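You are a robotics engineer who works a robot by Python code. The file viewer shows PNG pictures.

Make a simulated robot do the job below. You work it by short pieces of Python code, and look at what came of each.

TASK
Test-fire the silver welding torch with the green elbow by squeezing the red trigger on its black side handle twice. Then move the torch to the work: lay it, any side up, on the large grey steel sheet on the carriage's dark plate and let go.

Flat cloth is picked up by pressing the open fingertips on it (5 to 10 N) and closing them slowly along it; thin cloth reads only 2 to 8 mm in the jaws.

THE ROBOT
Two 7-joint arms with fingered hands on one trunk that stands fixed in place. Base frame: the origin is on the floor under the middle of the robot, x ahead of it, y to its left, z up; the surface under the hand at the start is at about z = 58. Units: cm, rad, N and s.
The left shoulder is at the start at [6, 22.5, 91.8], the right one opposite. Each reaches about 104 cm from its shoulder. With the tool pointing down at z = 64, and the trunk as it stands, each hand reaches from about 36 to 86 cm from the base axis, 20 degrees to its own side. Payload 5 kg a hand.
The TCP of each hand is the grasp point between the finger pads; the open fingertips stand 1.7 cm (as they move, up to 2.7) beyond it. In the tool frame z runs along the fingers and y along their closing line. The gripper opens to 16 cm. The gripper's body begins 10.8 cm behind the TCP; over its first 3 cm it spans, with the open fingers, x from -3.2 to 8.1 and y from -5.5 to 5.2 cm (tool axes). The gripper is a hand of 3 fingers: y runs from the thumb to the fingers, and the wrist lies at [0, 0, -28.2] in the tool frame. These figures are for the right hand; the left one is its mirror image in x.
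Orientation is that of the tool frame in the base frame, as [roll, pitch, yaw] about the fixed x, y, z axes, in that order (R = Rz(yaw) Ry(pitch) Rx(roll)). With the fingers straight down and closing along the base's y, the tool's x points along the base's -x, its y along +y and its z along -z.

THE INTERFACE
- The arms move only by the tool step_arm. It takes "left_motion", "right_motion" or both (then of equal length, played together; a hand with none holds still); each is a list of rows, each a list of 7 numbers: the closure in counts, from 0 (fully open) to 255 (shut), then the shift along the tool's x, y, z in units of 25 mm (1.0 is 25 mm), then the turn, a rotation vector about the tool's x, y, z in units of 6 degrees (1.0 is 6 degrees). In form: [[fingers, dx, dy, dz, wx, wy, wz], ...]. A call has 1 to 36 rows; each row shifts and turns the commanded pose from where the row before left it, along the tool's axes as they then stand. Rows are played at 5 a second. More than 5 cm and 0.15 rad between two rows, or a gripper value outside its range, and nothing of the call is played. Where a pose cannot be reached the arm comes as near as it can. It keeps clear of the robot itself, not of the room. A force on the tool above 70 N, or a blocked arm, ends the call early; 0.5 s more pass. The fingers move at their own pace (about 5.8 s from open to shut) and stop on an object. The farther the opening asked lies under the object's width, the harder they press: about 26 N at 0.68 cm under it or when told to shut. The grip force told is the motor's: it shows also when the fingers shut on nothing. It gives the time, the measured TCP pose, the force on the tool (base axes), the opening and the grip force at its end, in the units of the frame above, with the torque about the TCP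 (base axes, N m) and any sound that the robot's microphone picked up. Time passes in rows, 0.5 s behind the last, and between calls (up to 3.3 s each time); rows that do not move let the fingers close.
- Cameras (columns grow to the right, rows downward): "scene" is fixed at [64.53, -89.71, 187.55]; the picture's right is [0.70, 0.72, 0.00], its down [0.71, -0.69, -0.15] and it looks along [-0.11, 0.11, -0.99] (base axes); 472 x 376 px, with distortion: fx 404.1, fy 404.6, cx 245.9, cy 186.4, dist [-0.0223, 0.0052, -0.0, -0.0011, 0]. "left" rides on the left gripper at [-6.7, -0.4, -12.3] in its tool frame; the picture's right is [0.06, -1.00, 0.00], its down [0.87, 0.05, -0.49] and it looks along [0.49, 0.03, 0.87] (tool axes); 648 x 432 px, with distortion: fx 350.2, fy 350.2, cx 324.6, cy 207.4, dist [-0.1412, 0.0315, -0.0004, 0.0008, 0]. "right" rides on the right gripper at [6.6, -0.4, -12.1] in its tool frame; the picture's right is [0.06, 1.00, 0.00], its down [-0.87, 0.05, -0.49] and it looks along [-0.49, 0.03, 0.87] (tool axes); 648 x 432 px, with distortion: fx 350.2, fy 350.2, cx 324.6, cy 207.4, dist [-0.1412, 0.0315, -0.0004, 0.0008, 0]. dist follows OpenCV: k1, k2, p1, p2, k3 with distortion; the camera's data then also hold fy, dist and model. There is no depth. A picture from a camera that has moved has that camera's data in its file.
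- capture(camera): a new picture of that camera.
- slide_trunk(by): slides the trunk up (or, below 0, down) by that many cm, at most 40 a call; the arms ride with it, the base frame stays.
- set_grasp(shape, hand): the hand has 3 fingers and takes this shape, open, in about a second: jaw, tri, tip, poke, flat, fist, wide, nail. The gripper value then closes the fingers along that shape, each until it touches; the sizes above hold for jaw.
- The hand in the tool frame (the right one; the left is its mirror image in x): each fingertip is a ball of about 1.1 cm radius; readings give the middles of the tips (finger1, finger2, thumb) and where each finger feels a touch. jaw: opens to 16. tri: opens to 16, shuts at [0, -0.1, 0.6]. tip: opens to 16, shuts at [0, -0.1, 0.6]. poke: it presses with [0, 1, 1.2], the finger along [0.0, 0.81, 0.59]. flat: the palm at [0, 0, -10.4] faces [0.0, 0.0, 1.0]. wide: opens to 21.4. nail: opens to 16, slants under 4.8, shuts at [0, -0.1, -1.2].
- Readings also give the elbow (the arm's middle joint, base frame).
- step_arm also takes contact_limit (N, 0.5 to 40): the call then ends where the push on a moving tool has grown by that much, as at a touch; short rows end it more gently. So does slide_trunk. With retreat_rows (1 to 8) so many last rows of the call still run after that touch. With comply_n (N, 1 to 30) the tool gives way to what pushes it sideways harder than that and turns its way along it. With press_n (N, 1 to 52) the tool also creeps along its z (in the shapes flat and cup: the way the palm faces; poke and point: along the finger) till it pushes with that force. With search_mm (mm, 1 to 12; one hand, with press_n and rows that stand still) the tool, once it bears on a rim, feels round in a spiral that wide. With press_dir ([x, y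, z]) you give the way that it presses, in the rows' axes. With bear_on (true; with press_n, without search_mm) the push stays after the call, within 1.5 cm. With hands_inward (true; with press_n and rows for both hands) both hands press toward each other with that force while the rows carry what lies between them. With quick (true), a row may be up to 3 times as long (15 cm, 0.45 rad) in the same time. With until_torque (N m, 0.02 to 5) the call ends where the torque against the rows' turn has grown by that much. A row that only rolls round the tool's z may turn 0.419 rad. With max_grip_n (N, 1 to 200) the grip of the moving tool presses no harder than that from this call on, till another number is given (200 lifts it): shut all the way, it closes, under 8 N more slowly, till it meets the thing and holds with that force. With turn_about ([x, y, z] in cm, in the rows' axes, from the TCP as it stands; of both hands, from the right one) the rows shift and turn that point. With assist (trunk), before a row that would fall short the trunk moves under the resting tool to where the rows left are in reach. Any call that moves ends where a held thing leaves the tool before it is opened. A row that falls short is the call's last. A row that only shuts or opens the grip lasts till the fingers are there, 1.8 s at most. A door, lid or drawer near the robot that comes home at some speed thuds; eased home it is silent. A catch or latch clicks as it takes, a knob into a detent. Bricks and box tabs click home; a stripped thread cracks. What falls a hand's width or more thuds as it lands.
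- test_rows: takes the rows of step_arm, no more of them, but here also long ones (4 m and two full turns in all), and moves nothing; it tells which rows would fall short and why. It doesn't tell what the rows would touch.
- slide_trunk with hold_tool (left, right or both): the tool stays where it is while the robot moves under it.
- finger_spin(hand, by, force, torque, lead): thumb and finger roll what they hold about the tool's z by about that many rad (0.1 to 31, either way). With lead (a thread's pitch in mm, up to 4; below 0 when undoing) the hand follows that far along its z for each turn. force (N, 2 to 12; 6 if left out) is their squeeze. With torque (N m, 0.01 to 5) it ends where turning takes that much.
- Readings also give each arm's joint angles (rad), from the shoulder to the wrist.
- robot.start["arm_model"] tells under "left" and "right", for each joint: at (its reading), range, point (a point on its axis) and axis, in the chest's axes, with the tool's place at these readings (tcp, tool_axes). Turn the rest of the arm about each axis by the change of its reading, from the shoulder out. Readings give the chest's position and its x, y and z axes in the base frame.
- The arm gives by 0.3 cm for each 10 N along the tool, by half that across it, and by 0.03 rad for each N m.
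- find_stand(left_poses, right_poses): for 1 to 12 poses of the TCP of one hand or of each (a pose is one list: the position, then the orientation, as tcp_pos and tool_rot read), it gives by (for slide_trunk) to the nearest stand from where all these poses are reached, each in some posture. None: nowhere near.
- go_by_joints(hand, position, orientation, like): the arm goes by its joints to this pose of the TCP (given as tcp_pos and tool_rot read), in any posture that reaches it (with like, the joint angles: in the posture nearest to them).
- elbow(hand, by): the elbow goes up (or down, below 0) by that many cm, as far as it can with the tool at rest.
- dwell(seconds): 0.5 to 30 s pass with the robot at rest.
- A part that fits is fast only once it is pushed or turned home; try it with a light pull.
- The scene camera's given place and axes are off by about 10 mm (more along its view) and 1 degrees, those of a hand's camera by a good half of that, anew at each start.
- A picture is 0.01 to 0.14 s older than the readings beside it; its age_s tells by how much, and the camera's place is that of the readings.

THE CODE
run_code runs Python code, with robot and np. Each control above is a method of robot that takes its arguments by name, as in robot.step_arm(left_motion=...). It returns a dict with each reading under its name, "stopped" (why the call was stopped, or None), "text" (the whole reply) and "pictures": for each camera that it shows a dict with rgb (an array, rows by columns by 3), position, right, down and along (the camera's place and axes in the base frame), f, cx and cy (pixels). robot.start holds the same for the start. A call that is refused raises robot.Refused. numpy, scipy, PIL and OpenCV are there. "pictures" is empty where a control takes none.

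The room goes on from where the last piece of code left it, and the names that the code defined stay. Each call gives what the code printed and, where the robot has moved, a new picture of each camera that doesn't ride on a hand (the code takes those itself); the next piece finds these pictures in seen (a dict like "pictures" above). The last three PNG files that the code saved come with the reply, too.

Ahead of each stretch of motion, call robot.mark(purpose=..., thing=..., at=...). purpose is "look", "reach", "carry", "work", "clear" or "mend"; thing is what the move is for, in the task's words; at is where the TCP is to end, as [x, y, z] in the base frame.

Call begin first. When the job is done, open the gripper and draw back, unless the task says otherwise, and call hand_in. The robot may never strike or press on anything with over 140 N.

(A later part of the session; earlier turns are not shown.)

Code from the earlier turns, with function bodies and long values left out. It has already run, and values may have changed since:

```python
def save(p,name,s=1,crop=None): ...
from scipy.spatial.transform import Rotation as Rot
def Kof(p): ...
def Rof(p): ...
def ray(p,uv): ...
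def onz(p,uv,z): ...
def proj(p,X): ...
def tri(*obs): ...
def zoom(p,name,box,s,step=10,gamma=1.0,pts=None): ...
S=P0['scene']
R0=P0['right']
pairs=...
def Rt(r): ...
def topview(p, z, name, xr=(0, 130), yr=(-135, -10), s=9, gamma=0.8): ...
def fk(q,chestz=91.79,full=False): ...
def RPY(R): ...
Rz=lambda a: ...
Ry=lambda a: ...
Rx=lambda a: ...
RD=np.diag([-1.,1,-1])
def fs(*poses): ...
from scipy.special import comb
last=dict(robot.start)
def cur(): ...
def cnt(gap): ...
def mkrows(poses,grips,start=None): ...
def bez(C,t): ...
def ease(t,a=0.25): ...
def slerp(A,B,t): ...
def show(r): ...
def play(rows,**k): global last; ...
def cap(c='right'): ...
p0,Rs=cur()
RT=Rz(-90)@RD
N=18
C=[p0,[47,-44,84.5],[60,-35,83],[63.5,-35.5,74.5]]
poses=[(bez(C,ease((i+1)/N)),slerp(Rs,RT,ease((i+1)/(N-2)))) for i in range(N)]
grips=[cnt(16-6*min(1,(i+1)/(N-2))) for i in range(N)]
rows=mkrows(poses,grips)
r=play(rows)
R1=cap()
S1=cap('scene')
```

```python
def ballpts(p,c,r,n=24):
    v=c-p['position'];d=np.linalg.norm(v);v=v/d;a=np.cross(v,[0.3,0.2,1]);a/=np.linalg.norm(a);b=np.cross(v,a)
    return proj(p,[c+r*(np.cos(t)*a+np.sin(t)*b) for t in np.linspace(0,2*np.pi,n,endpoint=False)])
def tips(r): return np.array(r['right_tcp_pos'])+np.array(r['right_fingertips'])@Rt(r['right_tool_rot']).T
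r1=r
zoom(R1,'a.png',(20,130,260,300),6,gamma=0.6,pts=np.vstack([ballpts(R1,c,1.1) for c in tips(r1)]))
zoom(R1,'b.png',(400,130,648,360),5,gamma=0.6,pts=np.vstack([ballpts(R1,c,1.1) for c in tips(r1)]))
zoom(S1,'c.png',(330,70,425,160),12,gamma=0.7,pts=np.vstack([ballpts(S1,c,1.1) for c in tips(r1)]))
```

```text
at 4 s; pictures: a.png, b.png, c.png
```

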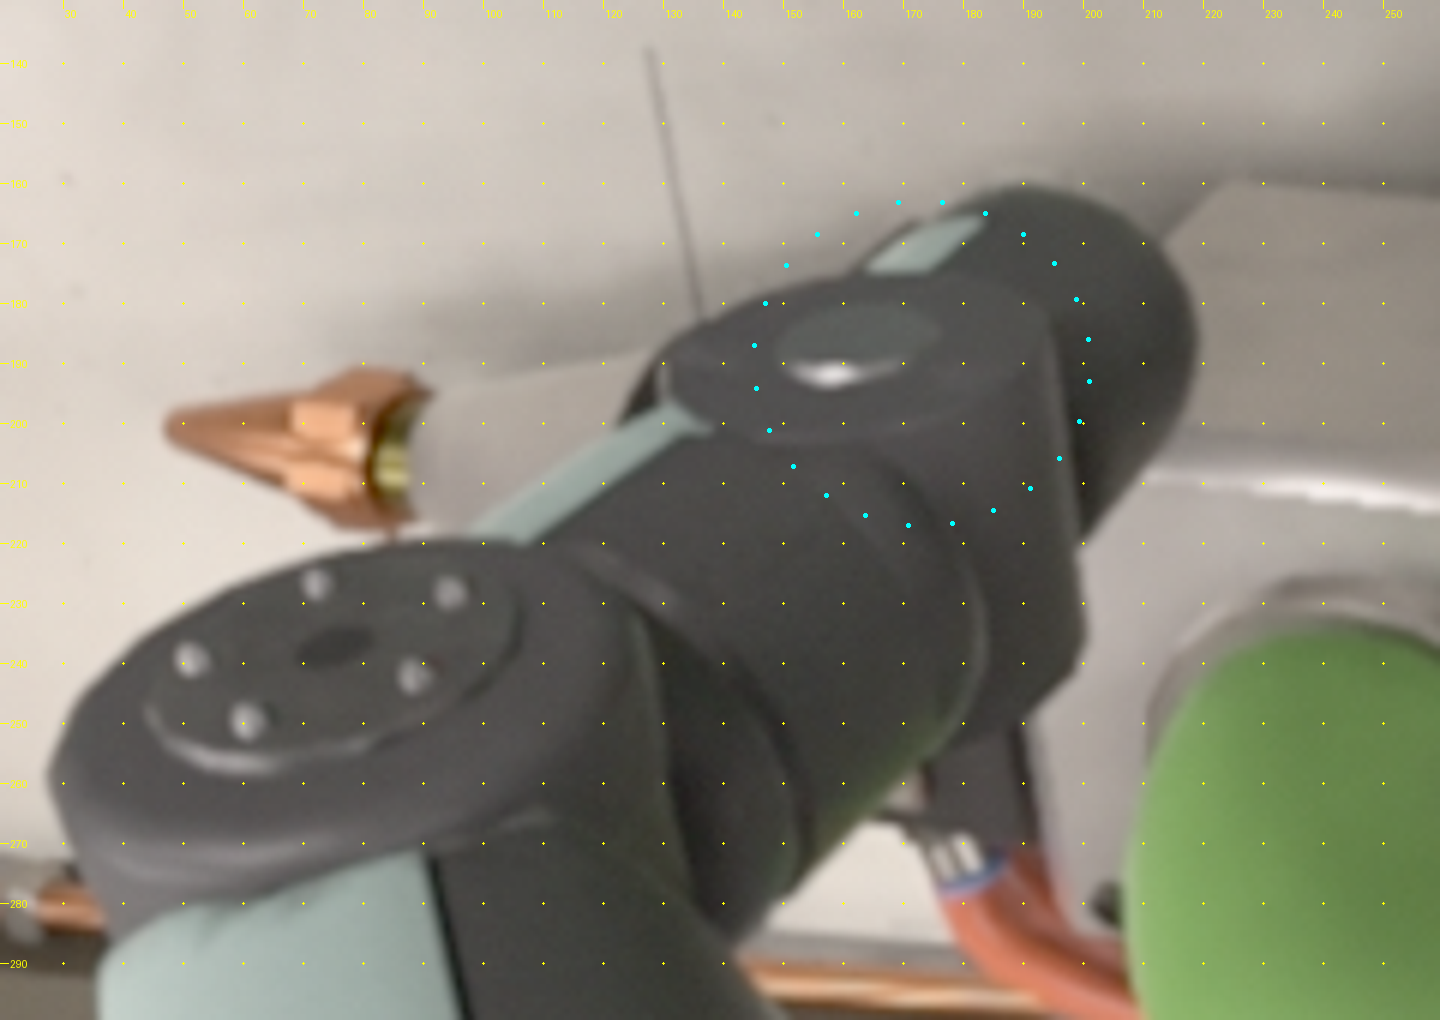

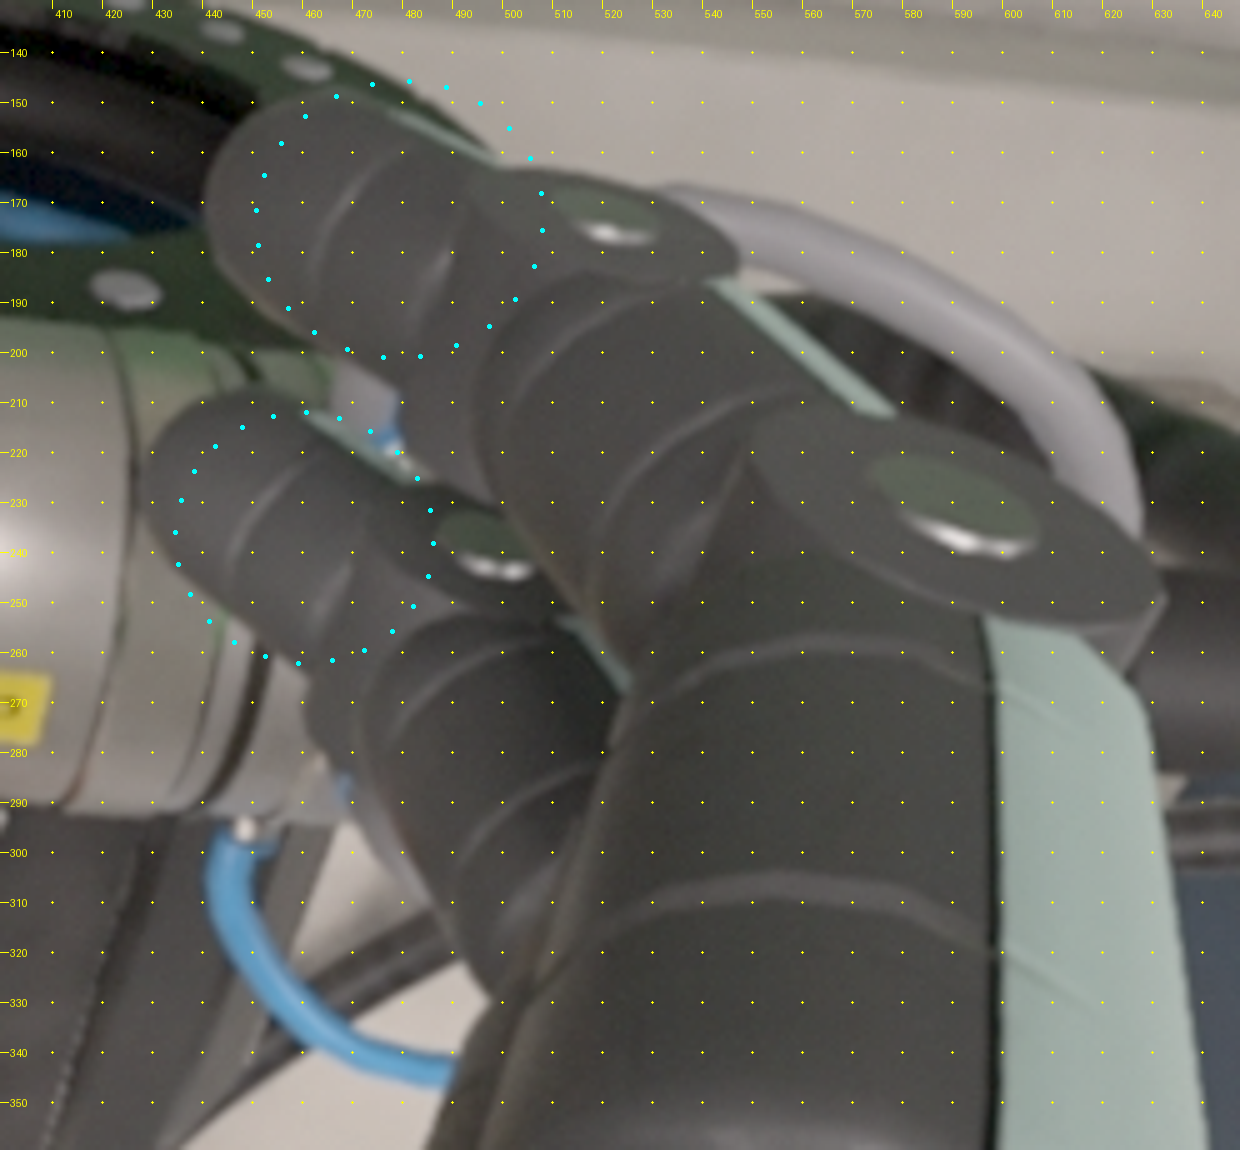

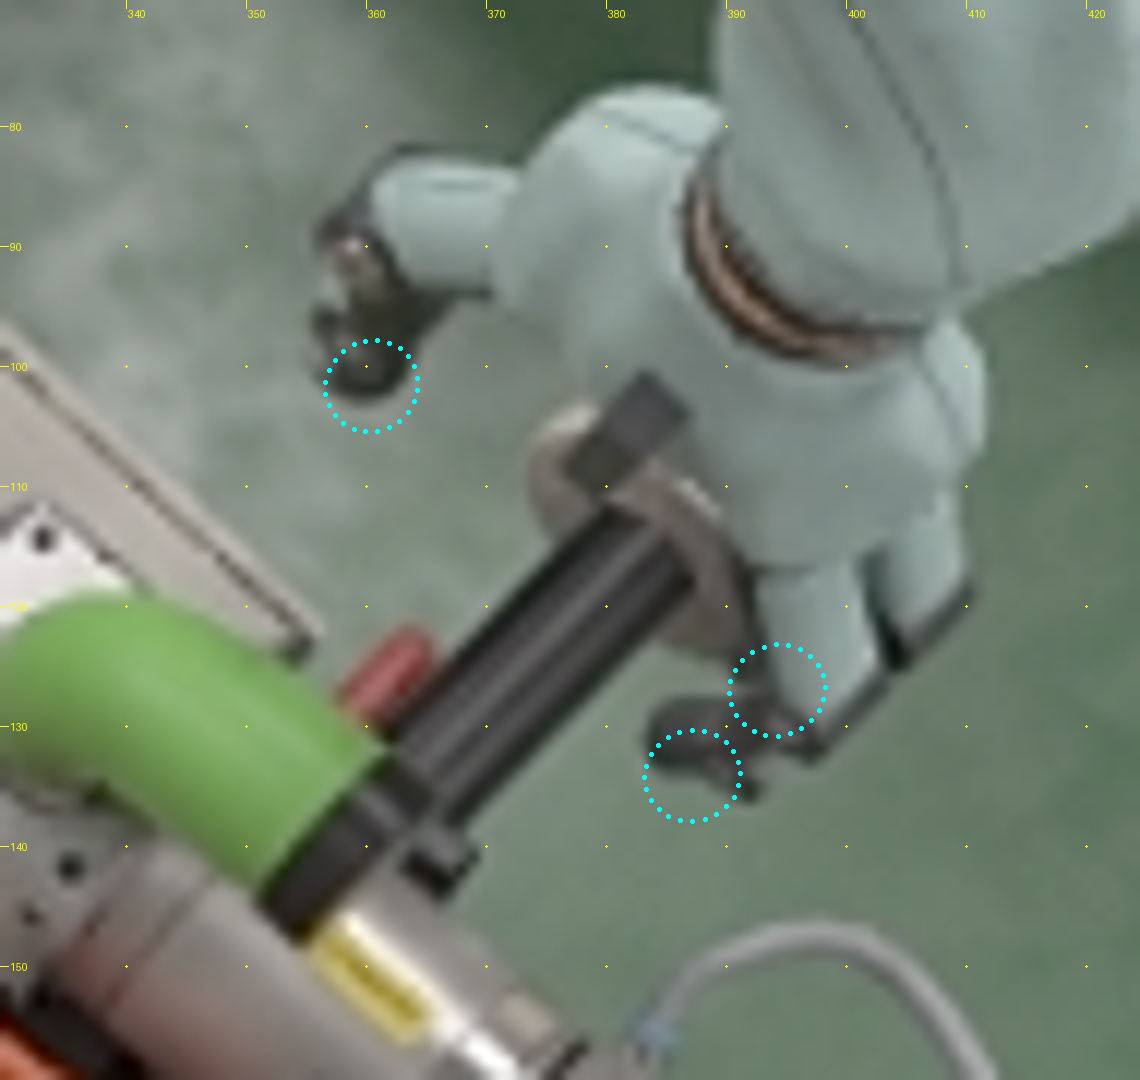

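```python
from scipy.optimize import least_squares
def adj(p,x):
    R=Rof(p);q=dict(p);R2=R@Rot.from_rotvec(x[3:6]).as_matrix()
    q['position']=np.array(p['position'])+R@x[:3];q['right'],q['down'],q['along']=R2.T;return q
views={'S':S,'R0':R0,'R1':R1}
obs={k:{'S':a,'R0':b} for k,(a,b) in pairs.items()}
obs['scrA']['R1']=(205.5,280.3);obs['tip']['R1']=(47,200.7);obs['blue1']['R1']=(448.5,296);obs['fit']['R1']=(392,294)
obs['scr_end']={'S':(313,99),'R0':(494,151),'R1':(127.7,137.5)}
obs['rivet']={'S':(321.5,100),'R0':(501,167.5),'R1':(145.5,122.5)}
obs['pcorner']={'S':(355.5,123),'R1':(298,99)}
obs['trigend']={'S':(365,123),'R1':(322,121)}
obs['ylabel']={'S':(360.3,151.5),'R1':(371,267.5)}
obs['disc']={'S':(385,113.8),'R1':(367.5,28.5)}
def bundle(extra=None):
    keys=list(obs)
    X0=np.array([tri(*[(views[v],uv) for v,uv in obs[k].items()])[0] for k in keys])
    def res(x):
        V={n:adj(p,x[:6] if n[0]=='S' else x[6:12]) for n,p in views.items()};X=x[12:].reshape(-1,3);e=[]
        for k,P in zip(keys,X):
            for v,uv in obs[k].items(): e+=list((proj(V[v],P)[0]-uv)/(0.6 if v[0]=='S' else 1.5))
        e+=list(x[:3]/[1,1,1.5])+list(x[3:6]/0.015)+list(x[6:9]/0.4)+list(x[9:12]/0.008)
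        T=tips(r1)+[0,0,-0.3]
        e+=list((proj(V['S'],T[0])[0]-[359.8,99.3])/1.)+list((proj(V['S'],T[1])[0]-[386.8,130.8])/1.) if False else list((proj(V['S'],T[2])[0]-[359.8,99.3]))+list((proj(V['S'],T[1])[0]-[386.8,130.8]))
        m=proj(V['R1'],tips(r1))-proj(R1,tips(r1)); e+=list(((m[0]+m[1])/4+m[2]/2-[4.5,-1])/3)
        return np.array(e)
    s=least_squares(res,np.r_[np.zeros(12),X0.ravel()],loss='soft_l1')
    x=s.x;print(x[:12].round(3),s.cost)
    V={n:adj(p,x[:6] if n[0]=='S' else x[6:12]) for n,p in views.items()}
    PT={}
    for k,P in zip(keys,x[12:].reshape(-1,3)):
        PT[k]=P;print(k,P.round(2),{v:(proj(V[v],P)[0]-uv).round(1).tolist() for v,uv in obs[k].items()})
    return x,V,PT
xb,V,PT=bundle()
for z in (61.5,62,62.5,63):
    print(z,[onz(V['R1'],uv,z).round(2)[:2].tolist() for uv in [(310.5,143),(322,120),(318,167),(331,143),(380,146),(339.5,45),(392.5,47),(376,180)]])
```

```text
[-9.900e-02  1.110e-01  4.620e-01 -4.000e-03 -1.000e-03  9.000e-03
 -8.200e-02 -1.000e-03 -1.061e+00 -4.000e-03 -4.000e-03 -1.000e-03] 10.235114296014244
tip [ 36.79 -44.87  60.21] {'S': [0.1, -0.3], 'R0': [0.1, -0.4], 'R1': [0.6, 0.4]}
scrA [ 54.36 -47.87  66.21] {'S': [0.2, 0.4], 'R0': [0.2, -0.2], 'R1': [-0.5, 0.1]}
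scrB [ 54.25 -41.81  66.39] {'S': [-0.1, 0.1], 'R0': [0.3, 0.0]}
scrC [ 60.75 -47.89  67.05] {'S': [-0.0, 0.0], 'R0': [0.1, 0.0]}
blue1 [ 74.87 -48.96  65.45] {'S': [0.3, -0.0], 'R0': [-0.7, 0.4], 'R1': [-0.5, -0.2]}
fit [ 69.53 -47.68  66.77] {'S': [-0.5, -0.2], 'R0': [-0.2, 0.8], 'R1': [0.4, -0.4]}
hole [ 43.27 -67.76  59.47] {'S': [-0.1, 0.0], 'R0': [0.2, 0.2]}
clip [ 50.18 -57.53  58.8 ] {'S': [-0.2, 0.1], 'R0': [0.5, 0.2]}
sheetc [ 31.29 -85.86  59.75] {'S': [0.2, 0.1], 'R0': [-0.1, -0.3]}
platec [ 53.63 -58.29  58.84] {'S': [-0.0, 0.0], 'R0': [0.1, 0.0]}
label [ 50.66 -44.87  65.56] {'S': [-0.0, 0.0], 'R0': [0.1, 0.0]}
scr_end [ 45.19 -39.06  57.58] {'S': [0.4, 0.0], 'R0': [-0.6, -0.3], 'R1': [-0.4, 0.0]}
rivet [ 47.31 -37.5   57.72] {'S': [-0.3, 0.0], 'R0': [-0.2, 0.6], 'R1': [-0.2, -0.4]}
pcorner [ 60.94 -35.01  57.28] {'S': [0.2, 0.3], 'R1': [-0.5, -0.0]}
trigend [ 63.12 -35.25  62.98] {'S': [-0.0, -0.0], 'R1': [0.0, 0.0]}
ylabel [ 67.57 -45.07  66.8 ] {'S': [-2.7, -0.5], 'R1': [1.6, -0.0]}
disc [ 65.57 -28.9   63.97] {'S': [-0.0, -0.0], 'R1': [0.1, -0.0]}
61.5 [[62.34, -37.45], [63.12, -35.58], [63.03, -39.42], [63.93, -37.35], [67.76, -37.33], [64.01, -30.16], [67.7, -30.02], [67.82, -40.26]]
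62 [[62.35, -37.28], [63.12, -35.44], [63.03, -39.21], [63.91, -37.18], [67.66, -37.16], [63.99, -30.13], [67.61, -29.99], [67.73, -40.03]]
62.5 [[62.37, -37.1], [63.12, -35.31], [63.03, -39.0], [63.89, -37.01], [67.57, -36.99], [63.97, -30.1], [67.52, -29.96], [67.64, -39.8]]
63 [[62.38, -36.93], [63.12, -35.17], [63.03, -38.79], [63.87, -36.84], [67.48, -36.82], [63.95, -30.07], [67.43, -29.93], [67.54, -39.58]]
at 4 s; pictures: none, as the robot has not moved
```

```python
print('plate edge',onz(V['R1'],(340,198),66.2))
RT2=Ry(-6.5)@RT; print(RT2.round(3))
p0,Rs=cur();G=np.array([65.1,-36.2,63.7]);N=9
C=[p0,[64.2,-36.1,70.5],G]
poses=[(bez(C,ease((i+1)/N,0.35)),slerp(Rs,RT2,ease((i+1)/(N-2)))) for i in range(N)]
grips=[cnt(10-2.8*(i+1)/N) for i in range(N)]
robot.mark(purpose="reach",thing="red trigger on the torch's black side handle",at=G.tolist())
r2=play(mkrows(poses,grips))
R2=cap();S2=cap('scene');save(R2,'r2.png',2)
zoom(S2,'c.png',(275,70,425,200),8,gamma=0.7)
```

```text
plate edge [ 64.65333987 -39.64610639  66.2       ]
[[-0.     0.994  0.113]
 [ 1.     0.     0.   ]
 [-0.     0.113 -0.994]]
t: 6.3
right_tcp_pos: [64.94, -36.26, 63.61]
right_tool_rot: [3.033, 0.002, 1.572]
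right_force: [-0.6, 0.7, -0.3]
right_moment: [-0.01, 0.01, 0.02]
right_finger_gap: 7.18
right_grasp_force: 0.2
right_shape: jaw
right_fingertips: [[1.48, 4.58, 0.65], [-1.5, 4.6, 0.57], [-0.04, -4.83, 0.49]]
right_joint angles: [0.169, 0.74, -0.087, 1.628, -0.632, 0.733, -0.098]
right_elbow: [35.58, -36.76, 115.27]
right joints allow a turn about the tool's z of: [4.712, -3.142]
trunk travel left (down, up): [-30.6, 28.4]
chest position: [-0.03, 0.1, 91.79]
at 6 s; pictures: scene, r2.png, c.png
```

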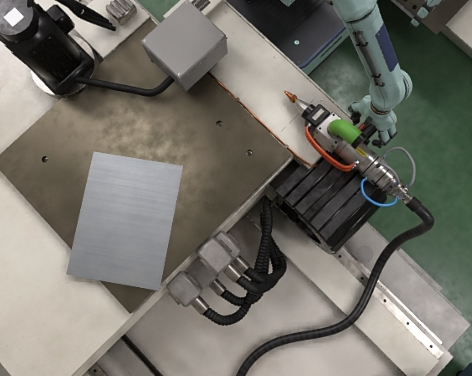

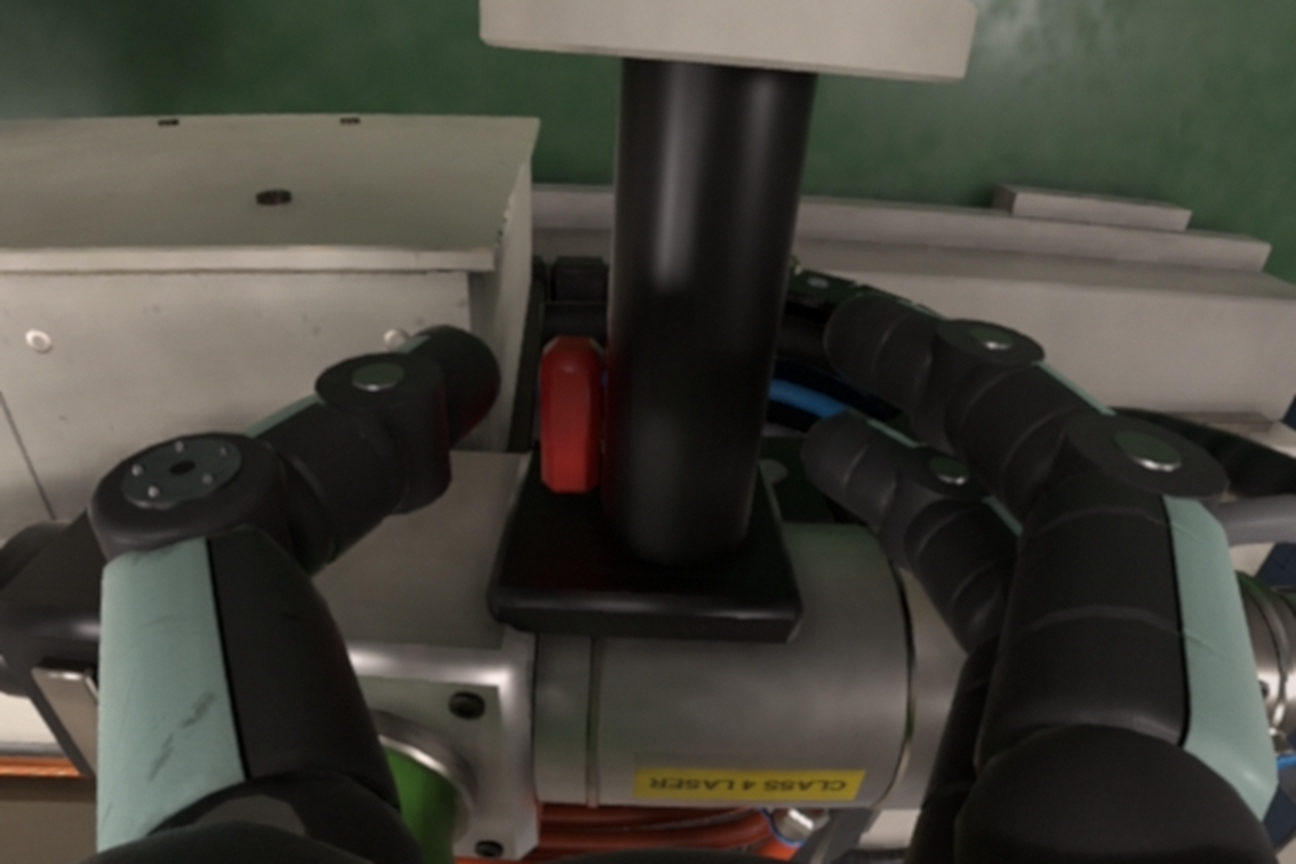

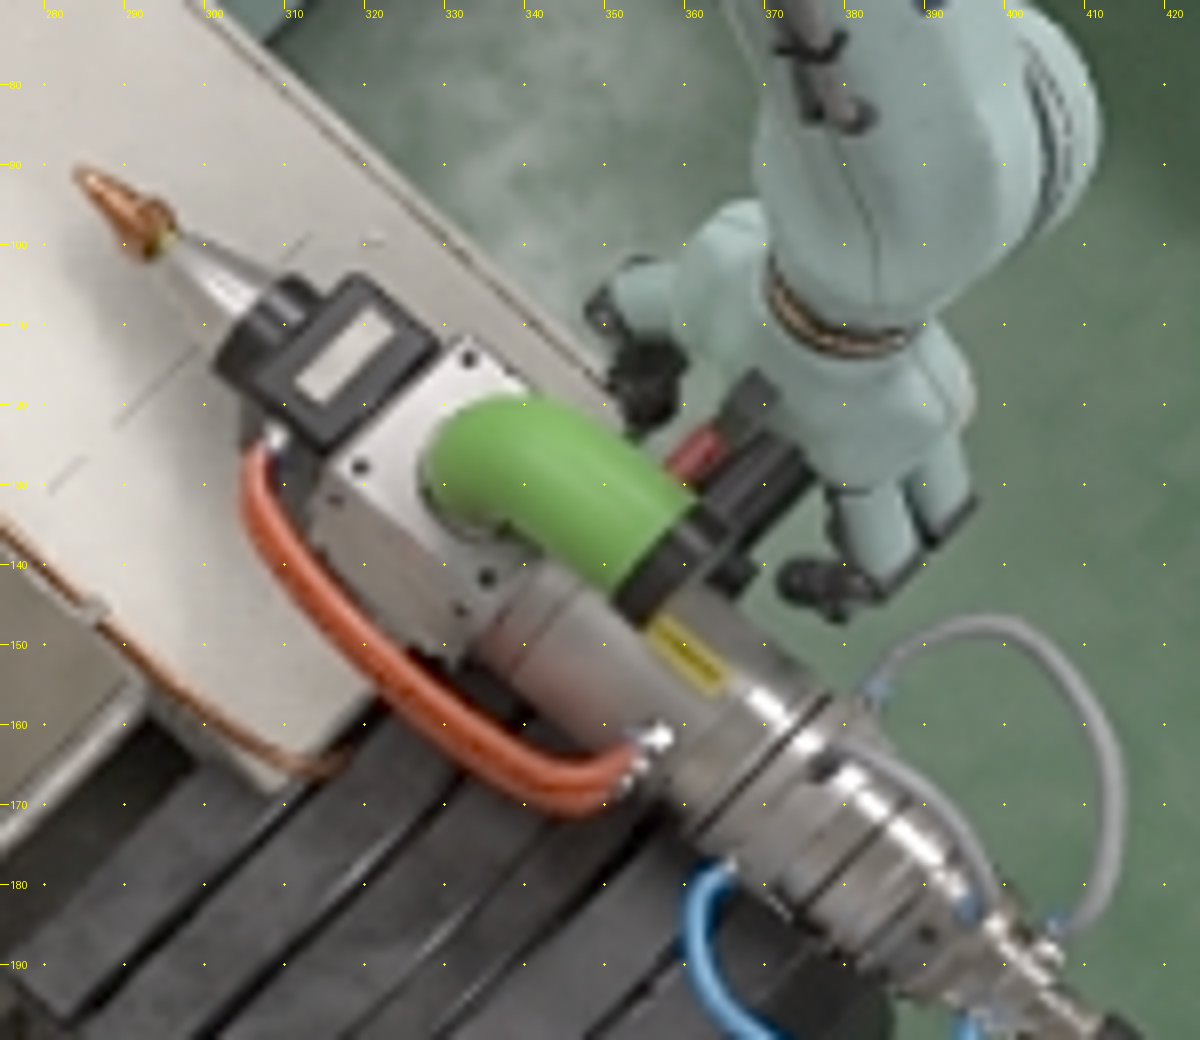

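```python
views['R2']=R2
obs['scrC']['R2']=(244,424);obs['rivet']['R2']=(19,170);obs['pcorner']['R2']=(246.5,129);obs['fit']['R2']=(399,412)
obs['trigend']['R2']=(286.5,171)
obs['scrD']={'R1':(284.3,225.7),'R2':(233.3,352.3)}
obs['rivet2']={'R1':(264,127),'R2':(198,170)}
obs['ylabel']={'R1':(371,267.5),'R2':(374,391.5)}
obs['trigtop2']={'R1':(318,168.7),'R2':(285,245.3)}
xb,V,PT=bundle()
zoom(R2,'a.png',(200,130,460,330),5,gamma=0.6)
print(tips(r2))
# handle axis from silhouettes
def plane(p,a,b):
    o,d1=ray(p,a);_,d2=ray(p,b);n=np.cross(d1,d2);return o,n/np.linalg.norm(n)
for z in (62.5,63,63.5,64):
    print(z,[onz(V['R1'],uv,z).round(2)[:2].tolist() for uv in [(310.5,143),(331,143),(380,146),(301.5,24),(433.5,33)]],[onz(V['R2'],uv,z).round(2)[:2].tolist() for uv in [(269.5,205),(302.5,205),(384,205),(240,10),(484,20)]])
```

```text
[-3.400e-02  2.490e-01  3.600e-02 -3.000e-03 -1.000e-03  9.000e-03
 -1.270e-01 -1.000e-03 -1.231e+00 -4.000e-03 -2.000e-03  1.000e-03] 8.078226718768558
tip [ 36.74 -44.79  60.25] {'S': [0.1, -0.4], 'R0': [-0.0, -0.3], 'R1': [0.7, 0.4]}
scrA [ 54.35 -47.83  66.29] {'S': [0.1, 0.2], 'R0': [0.3, -0.3], 'R1': [-0.2, 0.1]}
scrB [ 54.28 -41.74  66.43] {'S': [-0.0, 0.1], 'R0': [0.2, 0.0]}
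scrC [ 60.88 -47.8   66.95] {'S': [0.2, 0.2], 'R0': [0.2, -0.3], 'R2': [-0.1, 0.1]}
blue1 [ 74.92 -48.96  65.54] {'S': [0.1, -0.1], 'R0': [-0.8, 0.5], 'R1': [-0.3, -0.3]}
fit [ 69.42 -47.71  66.89] {'S': [-1.0, -0.5], 'R0': [-0.3, 0.3], 'R1': [-0.9, 0.2], 'R2': [1.7, -0.4]}
hole [ 43.23 -67.76  59.44] {'S': [-0.2, 0.0], 'R0': [0.3, 0.2]}
clip [ 50.18 -57.5   58.78] {'S': [-0.2, 0.1], 'R0': [0.5, 0.2]}
sheetc [ 31.18 -85.92  59.71] {'S': [0.1, 0.1], 'R0': [-0.1, -0.2]}
platec [ 53.64 -58.27  58.82] {'S': [-0.0, 0.0], 'R0': [0.1, 0.0]}
label [ 50.67 -44.8   65.59] {'S': [-0.0, 0.0], 'R0': [0.1, 0.0]}
scr_end [ 45.17 -38.98  57.64] {'S': [0.4, -0.0], 'R0': [-0.7, -0.3], 'R1': [-0.3, 0.0]}
rivet [ 47.3  -37.41  57.74] {'S': [-0.3, -0.0], 'R0': [-0.4, 0.6], 'R1': [0.2, -0.6], 'R2': [-0.2, 0.1]}
pcorner [ 61.   -35.    57.53] {'S': [0.3, 0.2], 'R1': [-0.1, 1.1], 'R2': [-0.3, -0.6]}
trigend [ 63.17 -35.16  62.93] {'S': [-0.1, 0.0], 'R1': [0.7, -0.7], 'R2': [-0.3, 0.4]}
ylabel [ 67.36 -44.76  67.26] {'R1': [0.1, -0.0], 'R2': [-0.1, 0.0]}
disc [ 65.59 -28.82  64.02] {'S': [-0.2, -0.1], 'R1': [0.3, -0.0]}
scrD [ 60.89 -41.69  66.93] {'R1': [0.2, 0.0], 'R2': [-0.1, -0.0]}
rivet2 [ 58.07 -37.56  57.46] {'R1': [0.2, 0.1], 'R2': [-0.1, -0.1]}
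trigtop2 [ 63.11 -38.83  63.18] {'R1': [1.1, 0.0], 'R2': [-0.6, 0.0]}
[[ 69.56168417 -34.77473848  63.45724649]
 [ 69.57648275 -37.75455347  63.54490268]
 [ 60.19161049 -36.30773663  62.59949604]]
62.5 [[62.36, -37.07], [63.89, -36.98], [67.6, -36.97], [61.39, -28.85], [70.19, -28.74]] [[62.43, -37.04], [63.94, -37.04], [67.82, -37.03], [61.4, -29.01], [70.76, -28.64]]
63 [[62.37, -36.9], [63.87, -36.81], [67.51, -36.8], [61.42, -28.84], [70.05, -28.74]] [[62.45, -36.76], [63.91, -36.76], [67.65, -36.75], [61.46, -29.01], [70.48, -28.66]]
63.5 [[62.38, -36.73], [63.85, -36.64], [67.41, -36.63], [61.45, -28.83], [69.9, -28.73]] [[62.46, -36.48], [63.87, -36.47], [67.48, -36.46], [61.52, -29.01], [70.21, -28.67]]
64 [[62.39, -36.55], [63.84, -36.47], [67.32, -36.46], [61.48, -28.82], [69.76, -28.72]] [[62.48, -36.19], [63.84, -36.19], [67.31, -36.18], [61.57, -29.02], [69.93, -28.69]]
at 6 s; pictures: a.png
```

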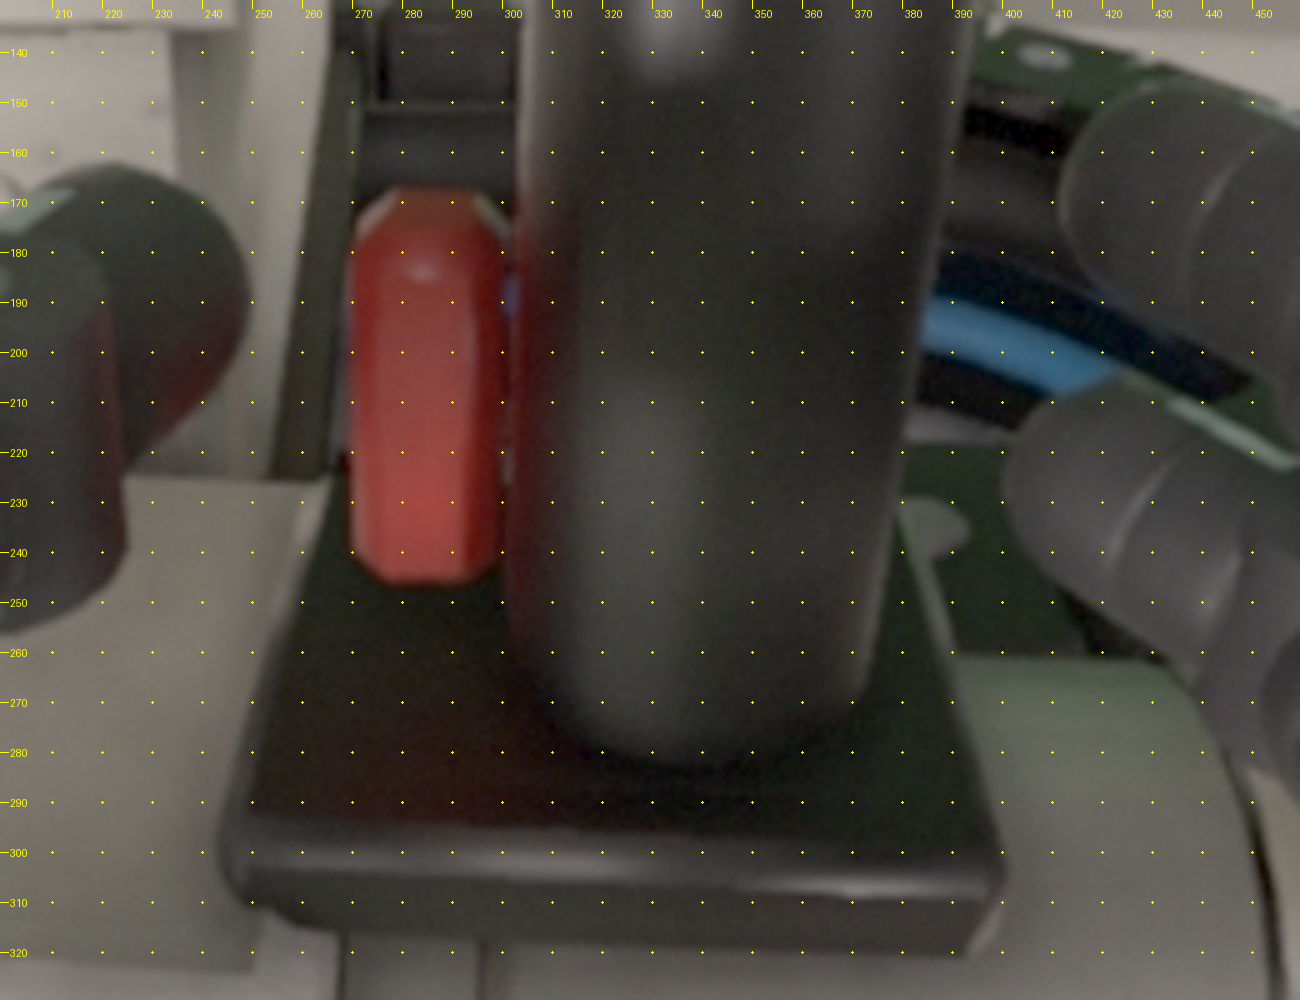

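```python
p0,Rs=cur();G=p0+[0.2,-0.15,0.2]
robot.mark(purpose="work",thing="red trigger (first squeeze)",at=G.tolist())
gs=[6.4,5.7,5.0,4.4,3.8,3.2,2.8]
poses=[(p0+(G-p0)*min(1,(i+1)/2),Rs) for i in range(len(gs))]
r3=play(mkrows(poses,[cnt(g) for g in gs]))
R3=cap();S3=cap('scene');save(R3,'r3.png',2)
zoom(S3,'c.png',(255,60,425,200),7,gamma=0.8)
```

```text
t: 8.9
right_tcp_pos: [65.08, -36.5, 63.65]
right_tool_rot: [3.034, 0.003, 1.575]
right_force: [1.1, 0.1, 0.7]
right_mean force: [-0.35, 0.2, 0.3]
right_moment: [-0.01, -0.08, 0.01]
right_finger_gap: 4.05
right_grasp_force: 26.2
right_shape: jaw
right_fingertips: [[1.43, 2.85, 0.58], [-1.53, 2.95, 0.6], [0.0, -3.09, 0.38]]
right_touch: [[1.48, 2.14, 0.43], [-1.5, 2.25, 0.37], [0.01, -2.16, 0.43]]
right_joint angles: [0.171, 0.74, -0.086, 1.62, -0.632, 0.742, -0.106]
right_elbow: [35.52, -36.96, 115.27]
right joints allow a turn about the tool's z of: [4.712, -3.142]
trunk travel left (down, up): [-30.6, 28.4]
chest position: [-0.02, 0.1, 91.79]
heard: click
at 9 s; pictures: scene, r3.png, c.png
```

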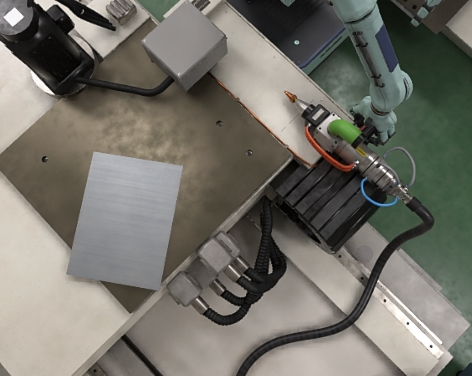

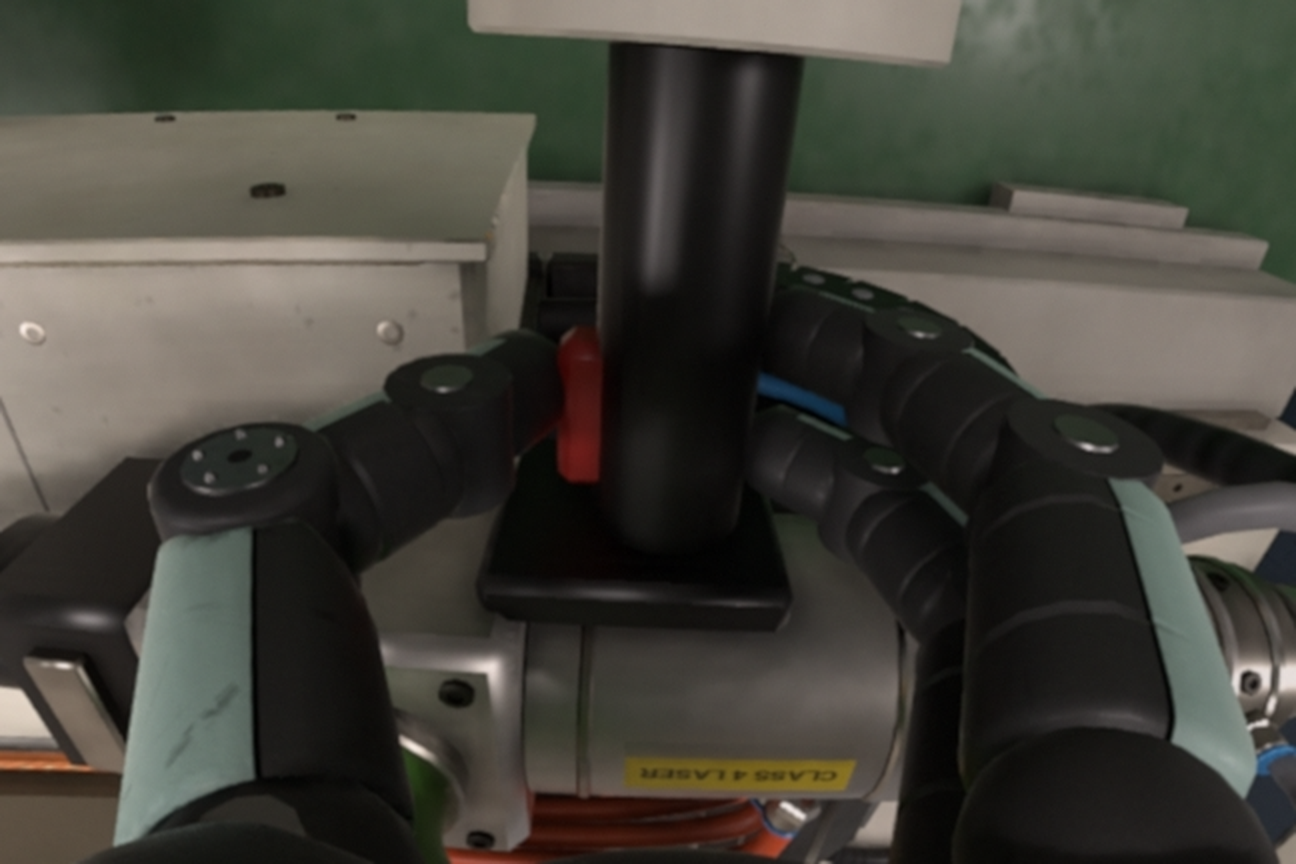

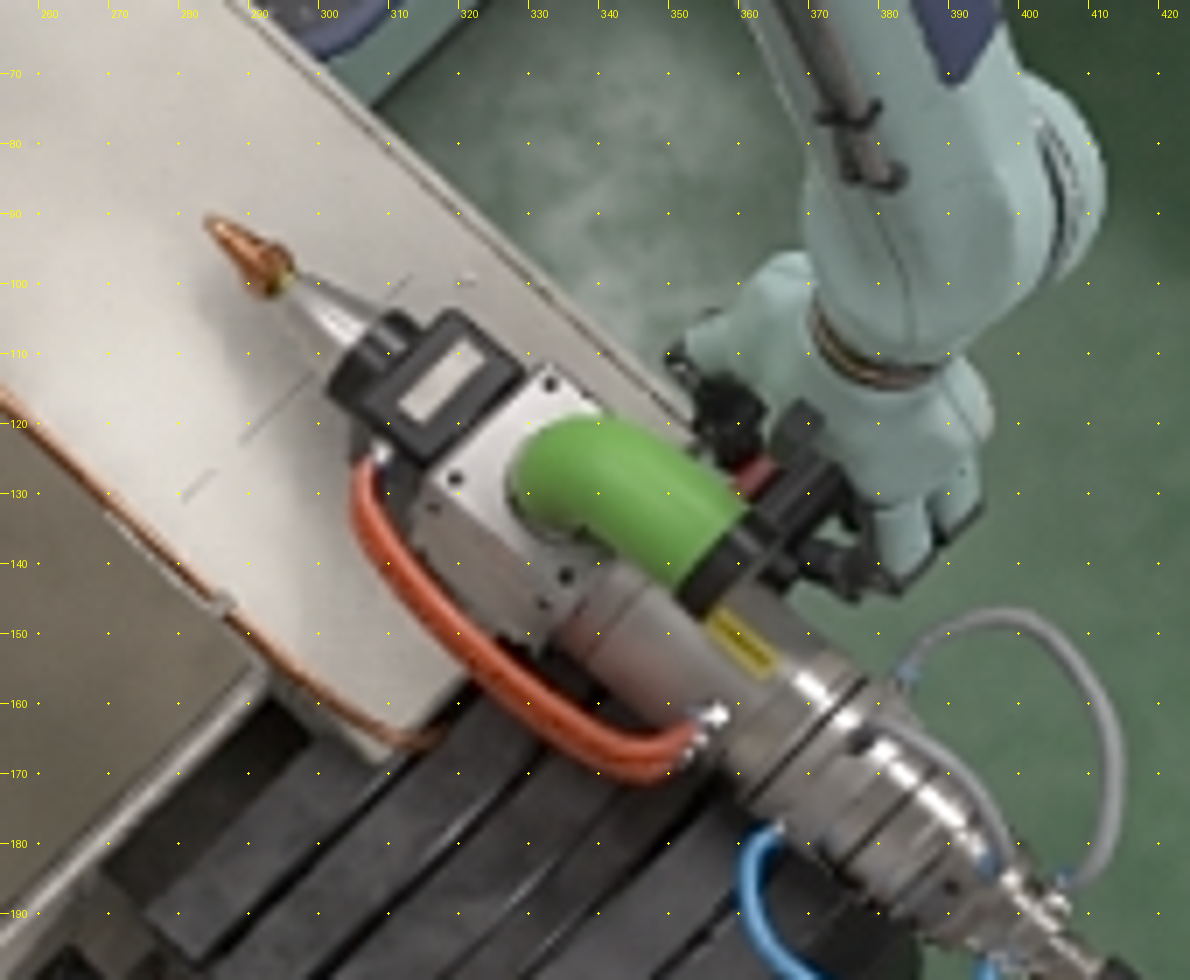

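```python
robot.mark(purpose="work",thing="red trigger (release, then second squeeze)",at=G.tolist())
r4=play([[cnt(g),0,0,0,0,0,0] for g in (4.6,5.2,5.8,6.0)])
R4=cap();save(R4,'r4.png',1.5)
assert r4['right_finger_gap']>5.5
r5=play([[cnt(g),0,0,0,0,0,0] for g in (5.3,4.7,4.1,3.5,2.8)])
R5=cap();save(R5,'r5.png',1.5)
```

```text
t: 10.6
right_tcp_pos: [65.07, -36.49, 63.7]
right_tool_rot: [3.034, 0.003, 1.575]
right_force: [-0.1, 0.0, 0.3]
right_mean force: [-0.36, -0.05, 0.01]
right_moment: [0.02, -0.03, 0.03]
right_finger_gap: 6.04
right_grasp_force: 0.1
right_shape: jaw
right_fingertips: [[1.47, 3.99, 0.62], [-1.41, 4.0, 0.61], [0.03, -4.32, 0.42]]
right_joint angles: [0.171, 0.738, -0.086, 1.62, -0.632, 0.744, -0.108]
right_elbow: [35.52, -36.96, 115.27]
right joints allow a turn about the tool's z of: [4.712, -3.142]
trunk travel left (down, up): [-30.6, 28.4]
chest position: [-0.03, 0.1, 91.79]
t: 12.3
right_tcp_pos: [65.06, -36.5, 63.66]
right_tool_rot: [3.034, 0.003, 1.575]
right_force: [-0.7, 0.3, -0.5]
right_mean force: [-0.47, 0.03, -0.07]
right_moment: [0.04, -0.01, 0.02]
right_finger_gap: 4.09
right_grasp_force: 26.1
right_shape: jaw
right_fingertips: [[1.49, 3.0, 0.6], [-1.47, 2.99, 0.59], [0.02, -3.09, 0.36]]
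right_touch: [[1.48, 2.26, 0.41], [-1.45, 2.25, 0.4], [-0.02, -2.16, 0.42]]
right_joint angles: [0.171, 0.74, -0.086, 1.62, -0.632, 0.742, -0.106]
right_elbow: [35.52, -36.96, 115.27]
right joints allow a turn about the tool's z of: [4.712, -3.142]
trunk travel left (down, up): [-30.6, 28.4]
chest position: [-0.03, 0.1, 91.8]
heard: click
at 12 s; pictures: scene, r4.png, r5.png
```

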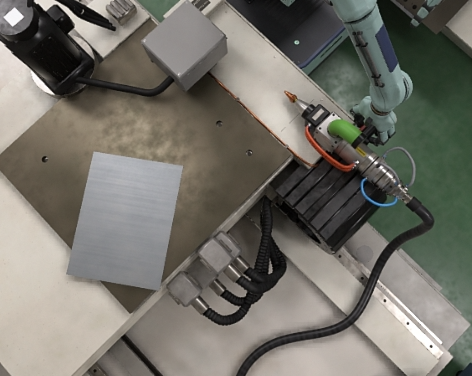

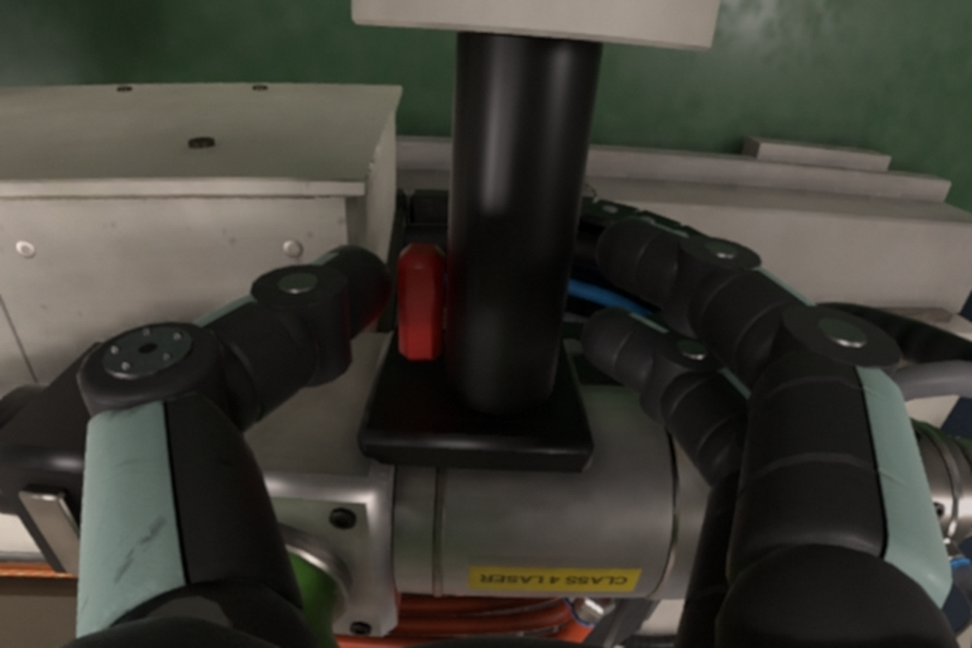

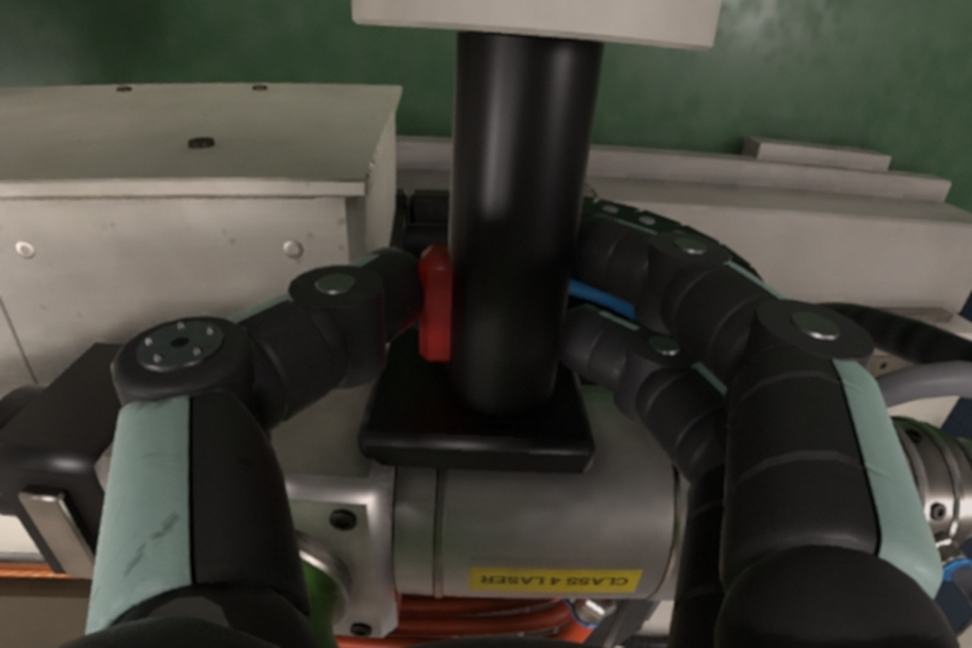

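```python
def ony(p,uv,y):
    o,d=ray(p,uv); return o+d*(y-o[1])/d[1]
def mid(p,a,b,y):
    o,d1=ray(p,a);_,d2=ray(p,b);d=d1+d2;d/=np.linalg.norm(d);t=(y-o[1])/d[1]
    return (o+d*t).round(2),round(2*t*np.linalg.norm(np.cross(d,d1)),2)
for a,b in [((370,285),(364,369)),((342,284),(333.5,364)),((310,280),(300,359)),((282,273),(255,347)),((276,268),(220,322)),((276,262),(207,275))]:
    print(mid(V['R1'],a,b,-44.8))
# width & y from first view
for a,b,z in [((425,362),(471,362),72.7),((431,320),(478,322),72.3)]:
    print(onz(V['R0'],a,z).round(2),onz(V['R0'],b,z).round(2))
# finger joints in the tool frame
def intool(p,r,uv,x):
    o,d=ray(adj(p,xb[6:12]),uv);R=Rt(r['right_tool_rot']);o=R.T@(o-np.array(r['right_tcp_pos']));d=R.T@d
    return (o+d*(x-o[0])/d[0]).round(2)
for nm,p,r_,L in [('4.05',R3,r3,[((223,190),1.3),((119,228),1.5),((459,163.5),2.8),((543,216),3.0),((442,230),-0.2)]),('9.8',R1,r1,[((162,187),1.3),((75,237),1.5),((520,173),2.8),((590,230),3.0),((497,239),-0.2)])]:
    print(nm,[intool(p,r_,uv,x).tolist() for uv,x in L])
```

```text
(array([ 66.51, -44.8 ,  72.93]), np.float64(5.0))
(array([ 64.72, -44.8 ,  72.78]), np.float64(4.78))
(array([ 62.71, -44.8 ,  72.54]), np.float64(4.77))
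(array([ 60.39, -44.8 ,  71.91]), np.float64(4.83))
(array([ 58.9, -44.8,  70.7]), np.float64(4.99))
(array([ 57.94, -44.8 ,  68.1 ]), np.float64(4.97))
[ 64.8  -47.09  72.7 ] [ 64.83 -41.67  72.7 ]
[ 58.44 -47.83  72.3 ] [ 58.66 -42.69  72.3 ]
4.05 [[1.3, -3.9, -1.77], [1.5, -6.25, -4.89], [2.8, 4.61, -1.6], [3.0, 5.6, -5.53], [-0.2, 4.71, -1.39]]
9.8 [[1.3, -6.27, -1.79], [1.5, -7.34, -5.47], [2.8, 6.57, -2.01], [3.0, 6.48, -6.01], [-0.2, 6.75, -1.76]]
at 12 s; pictures: none, as the robot has not moved
```

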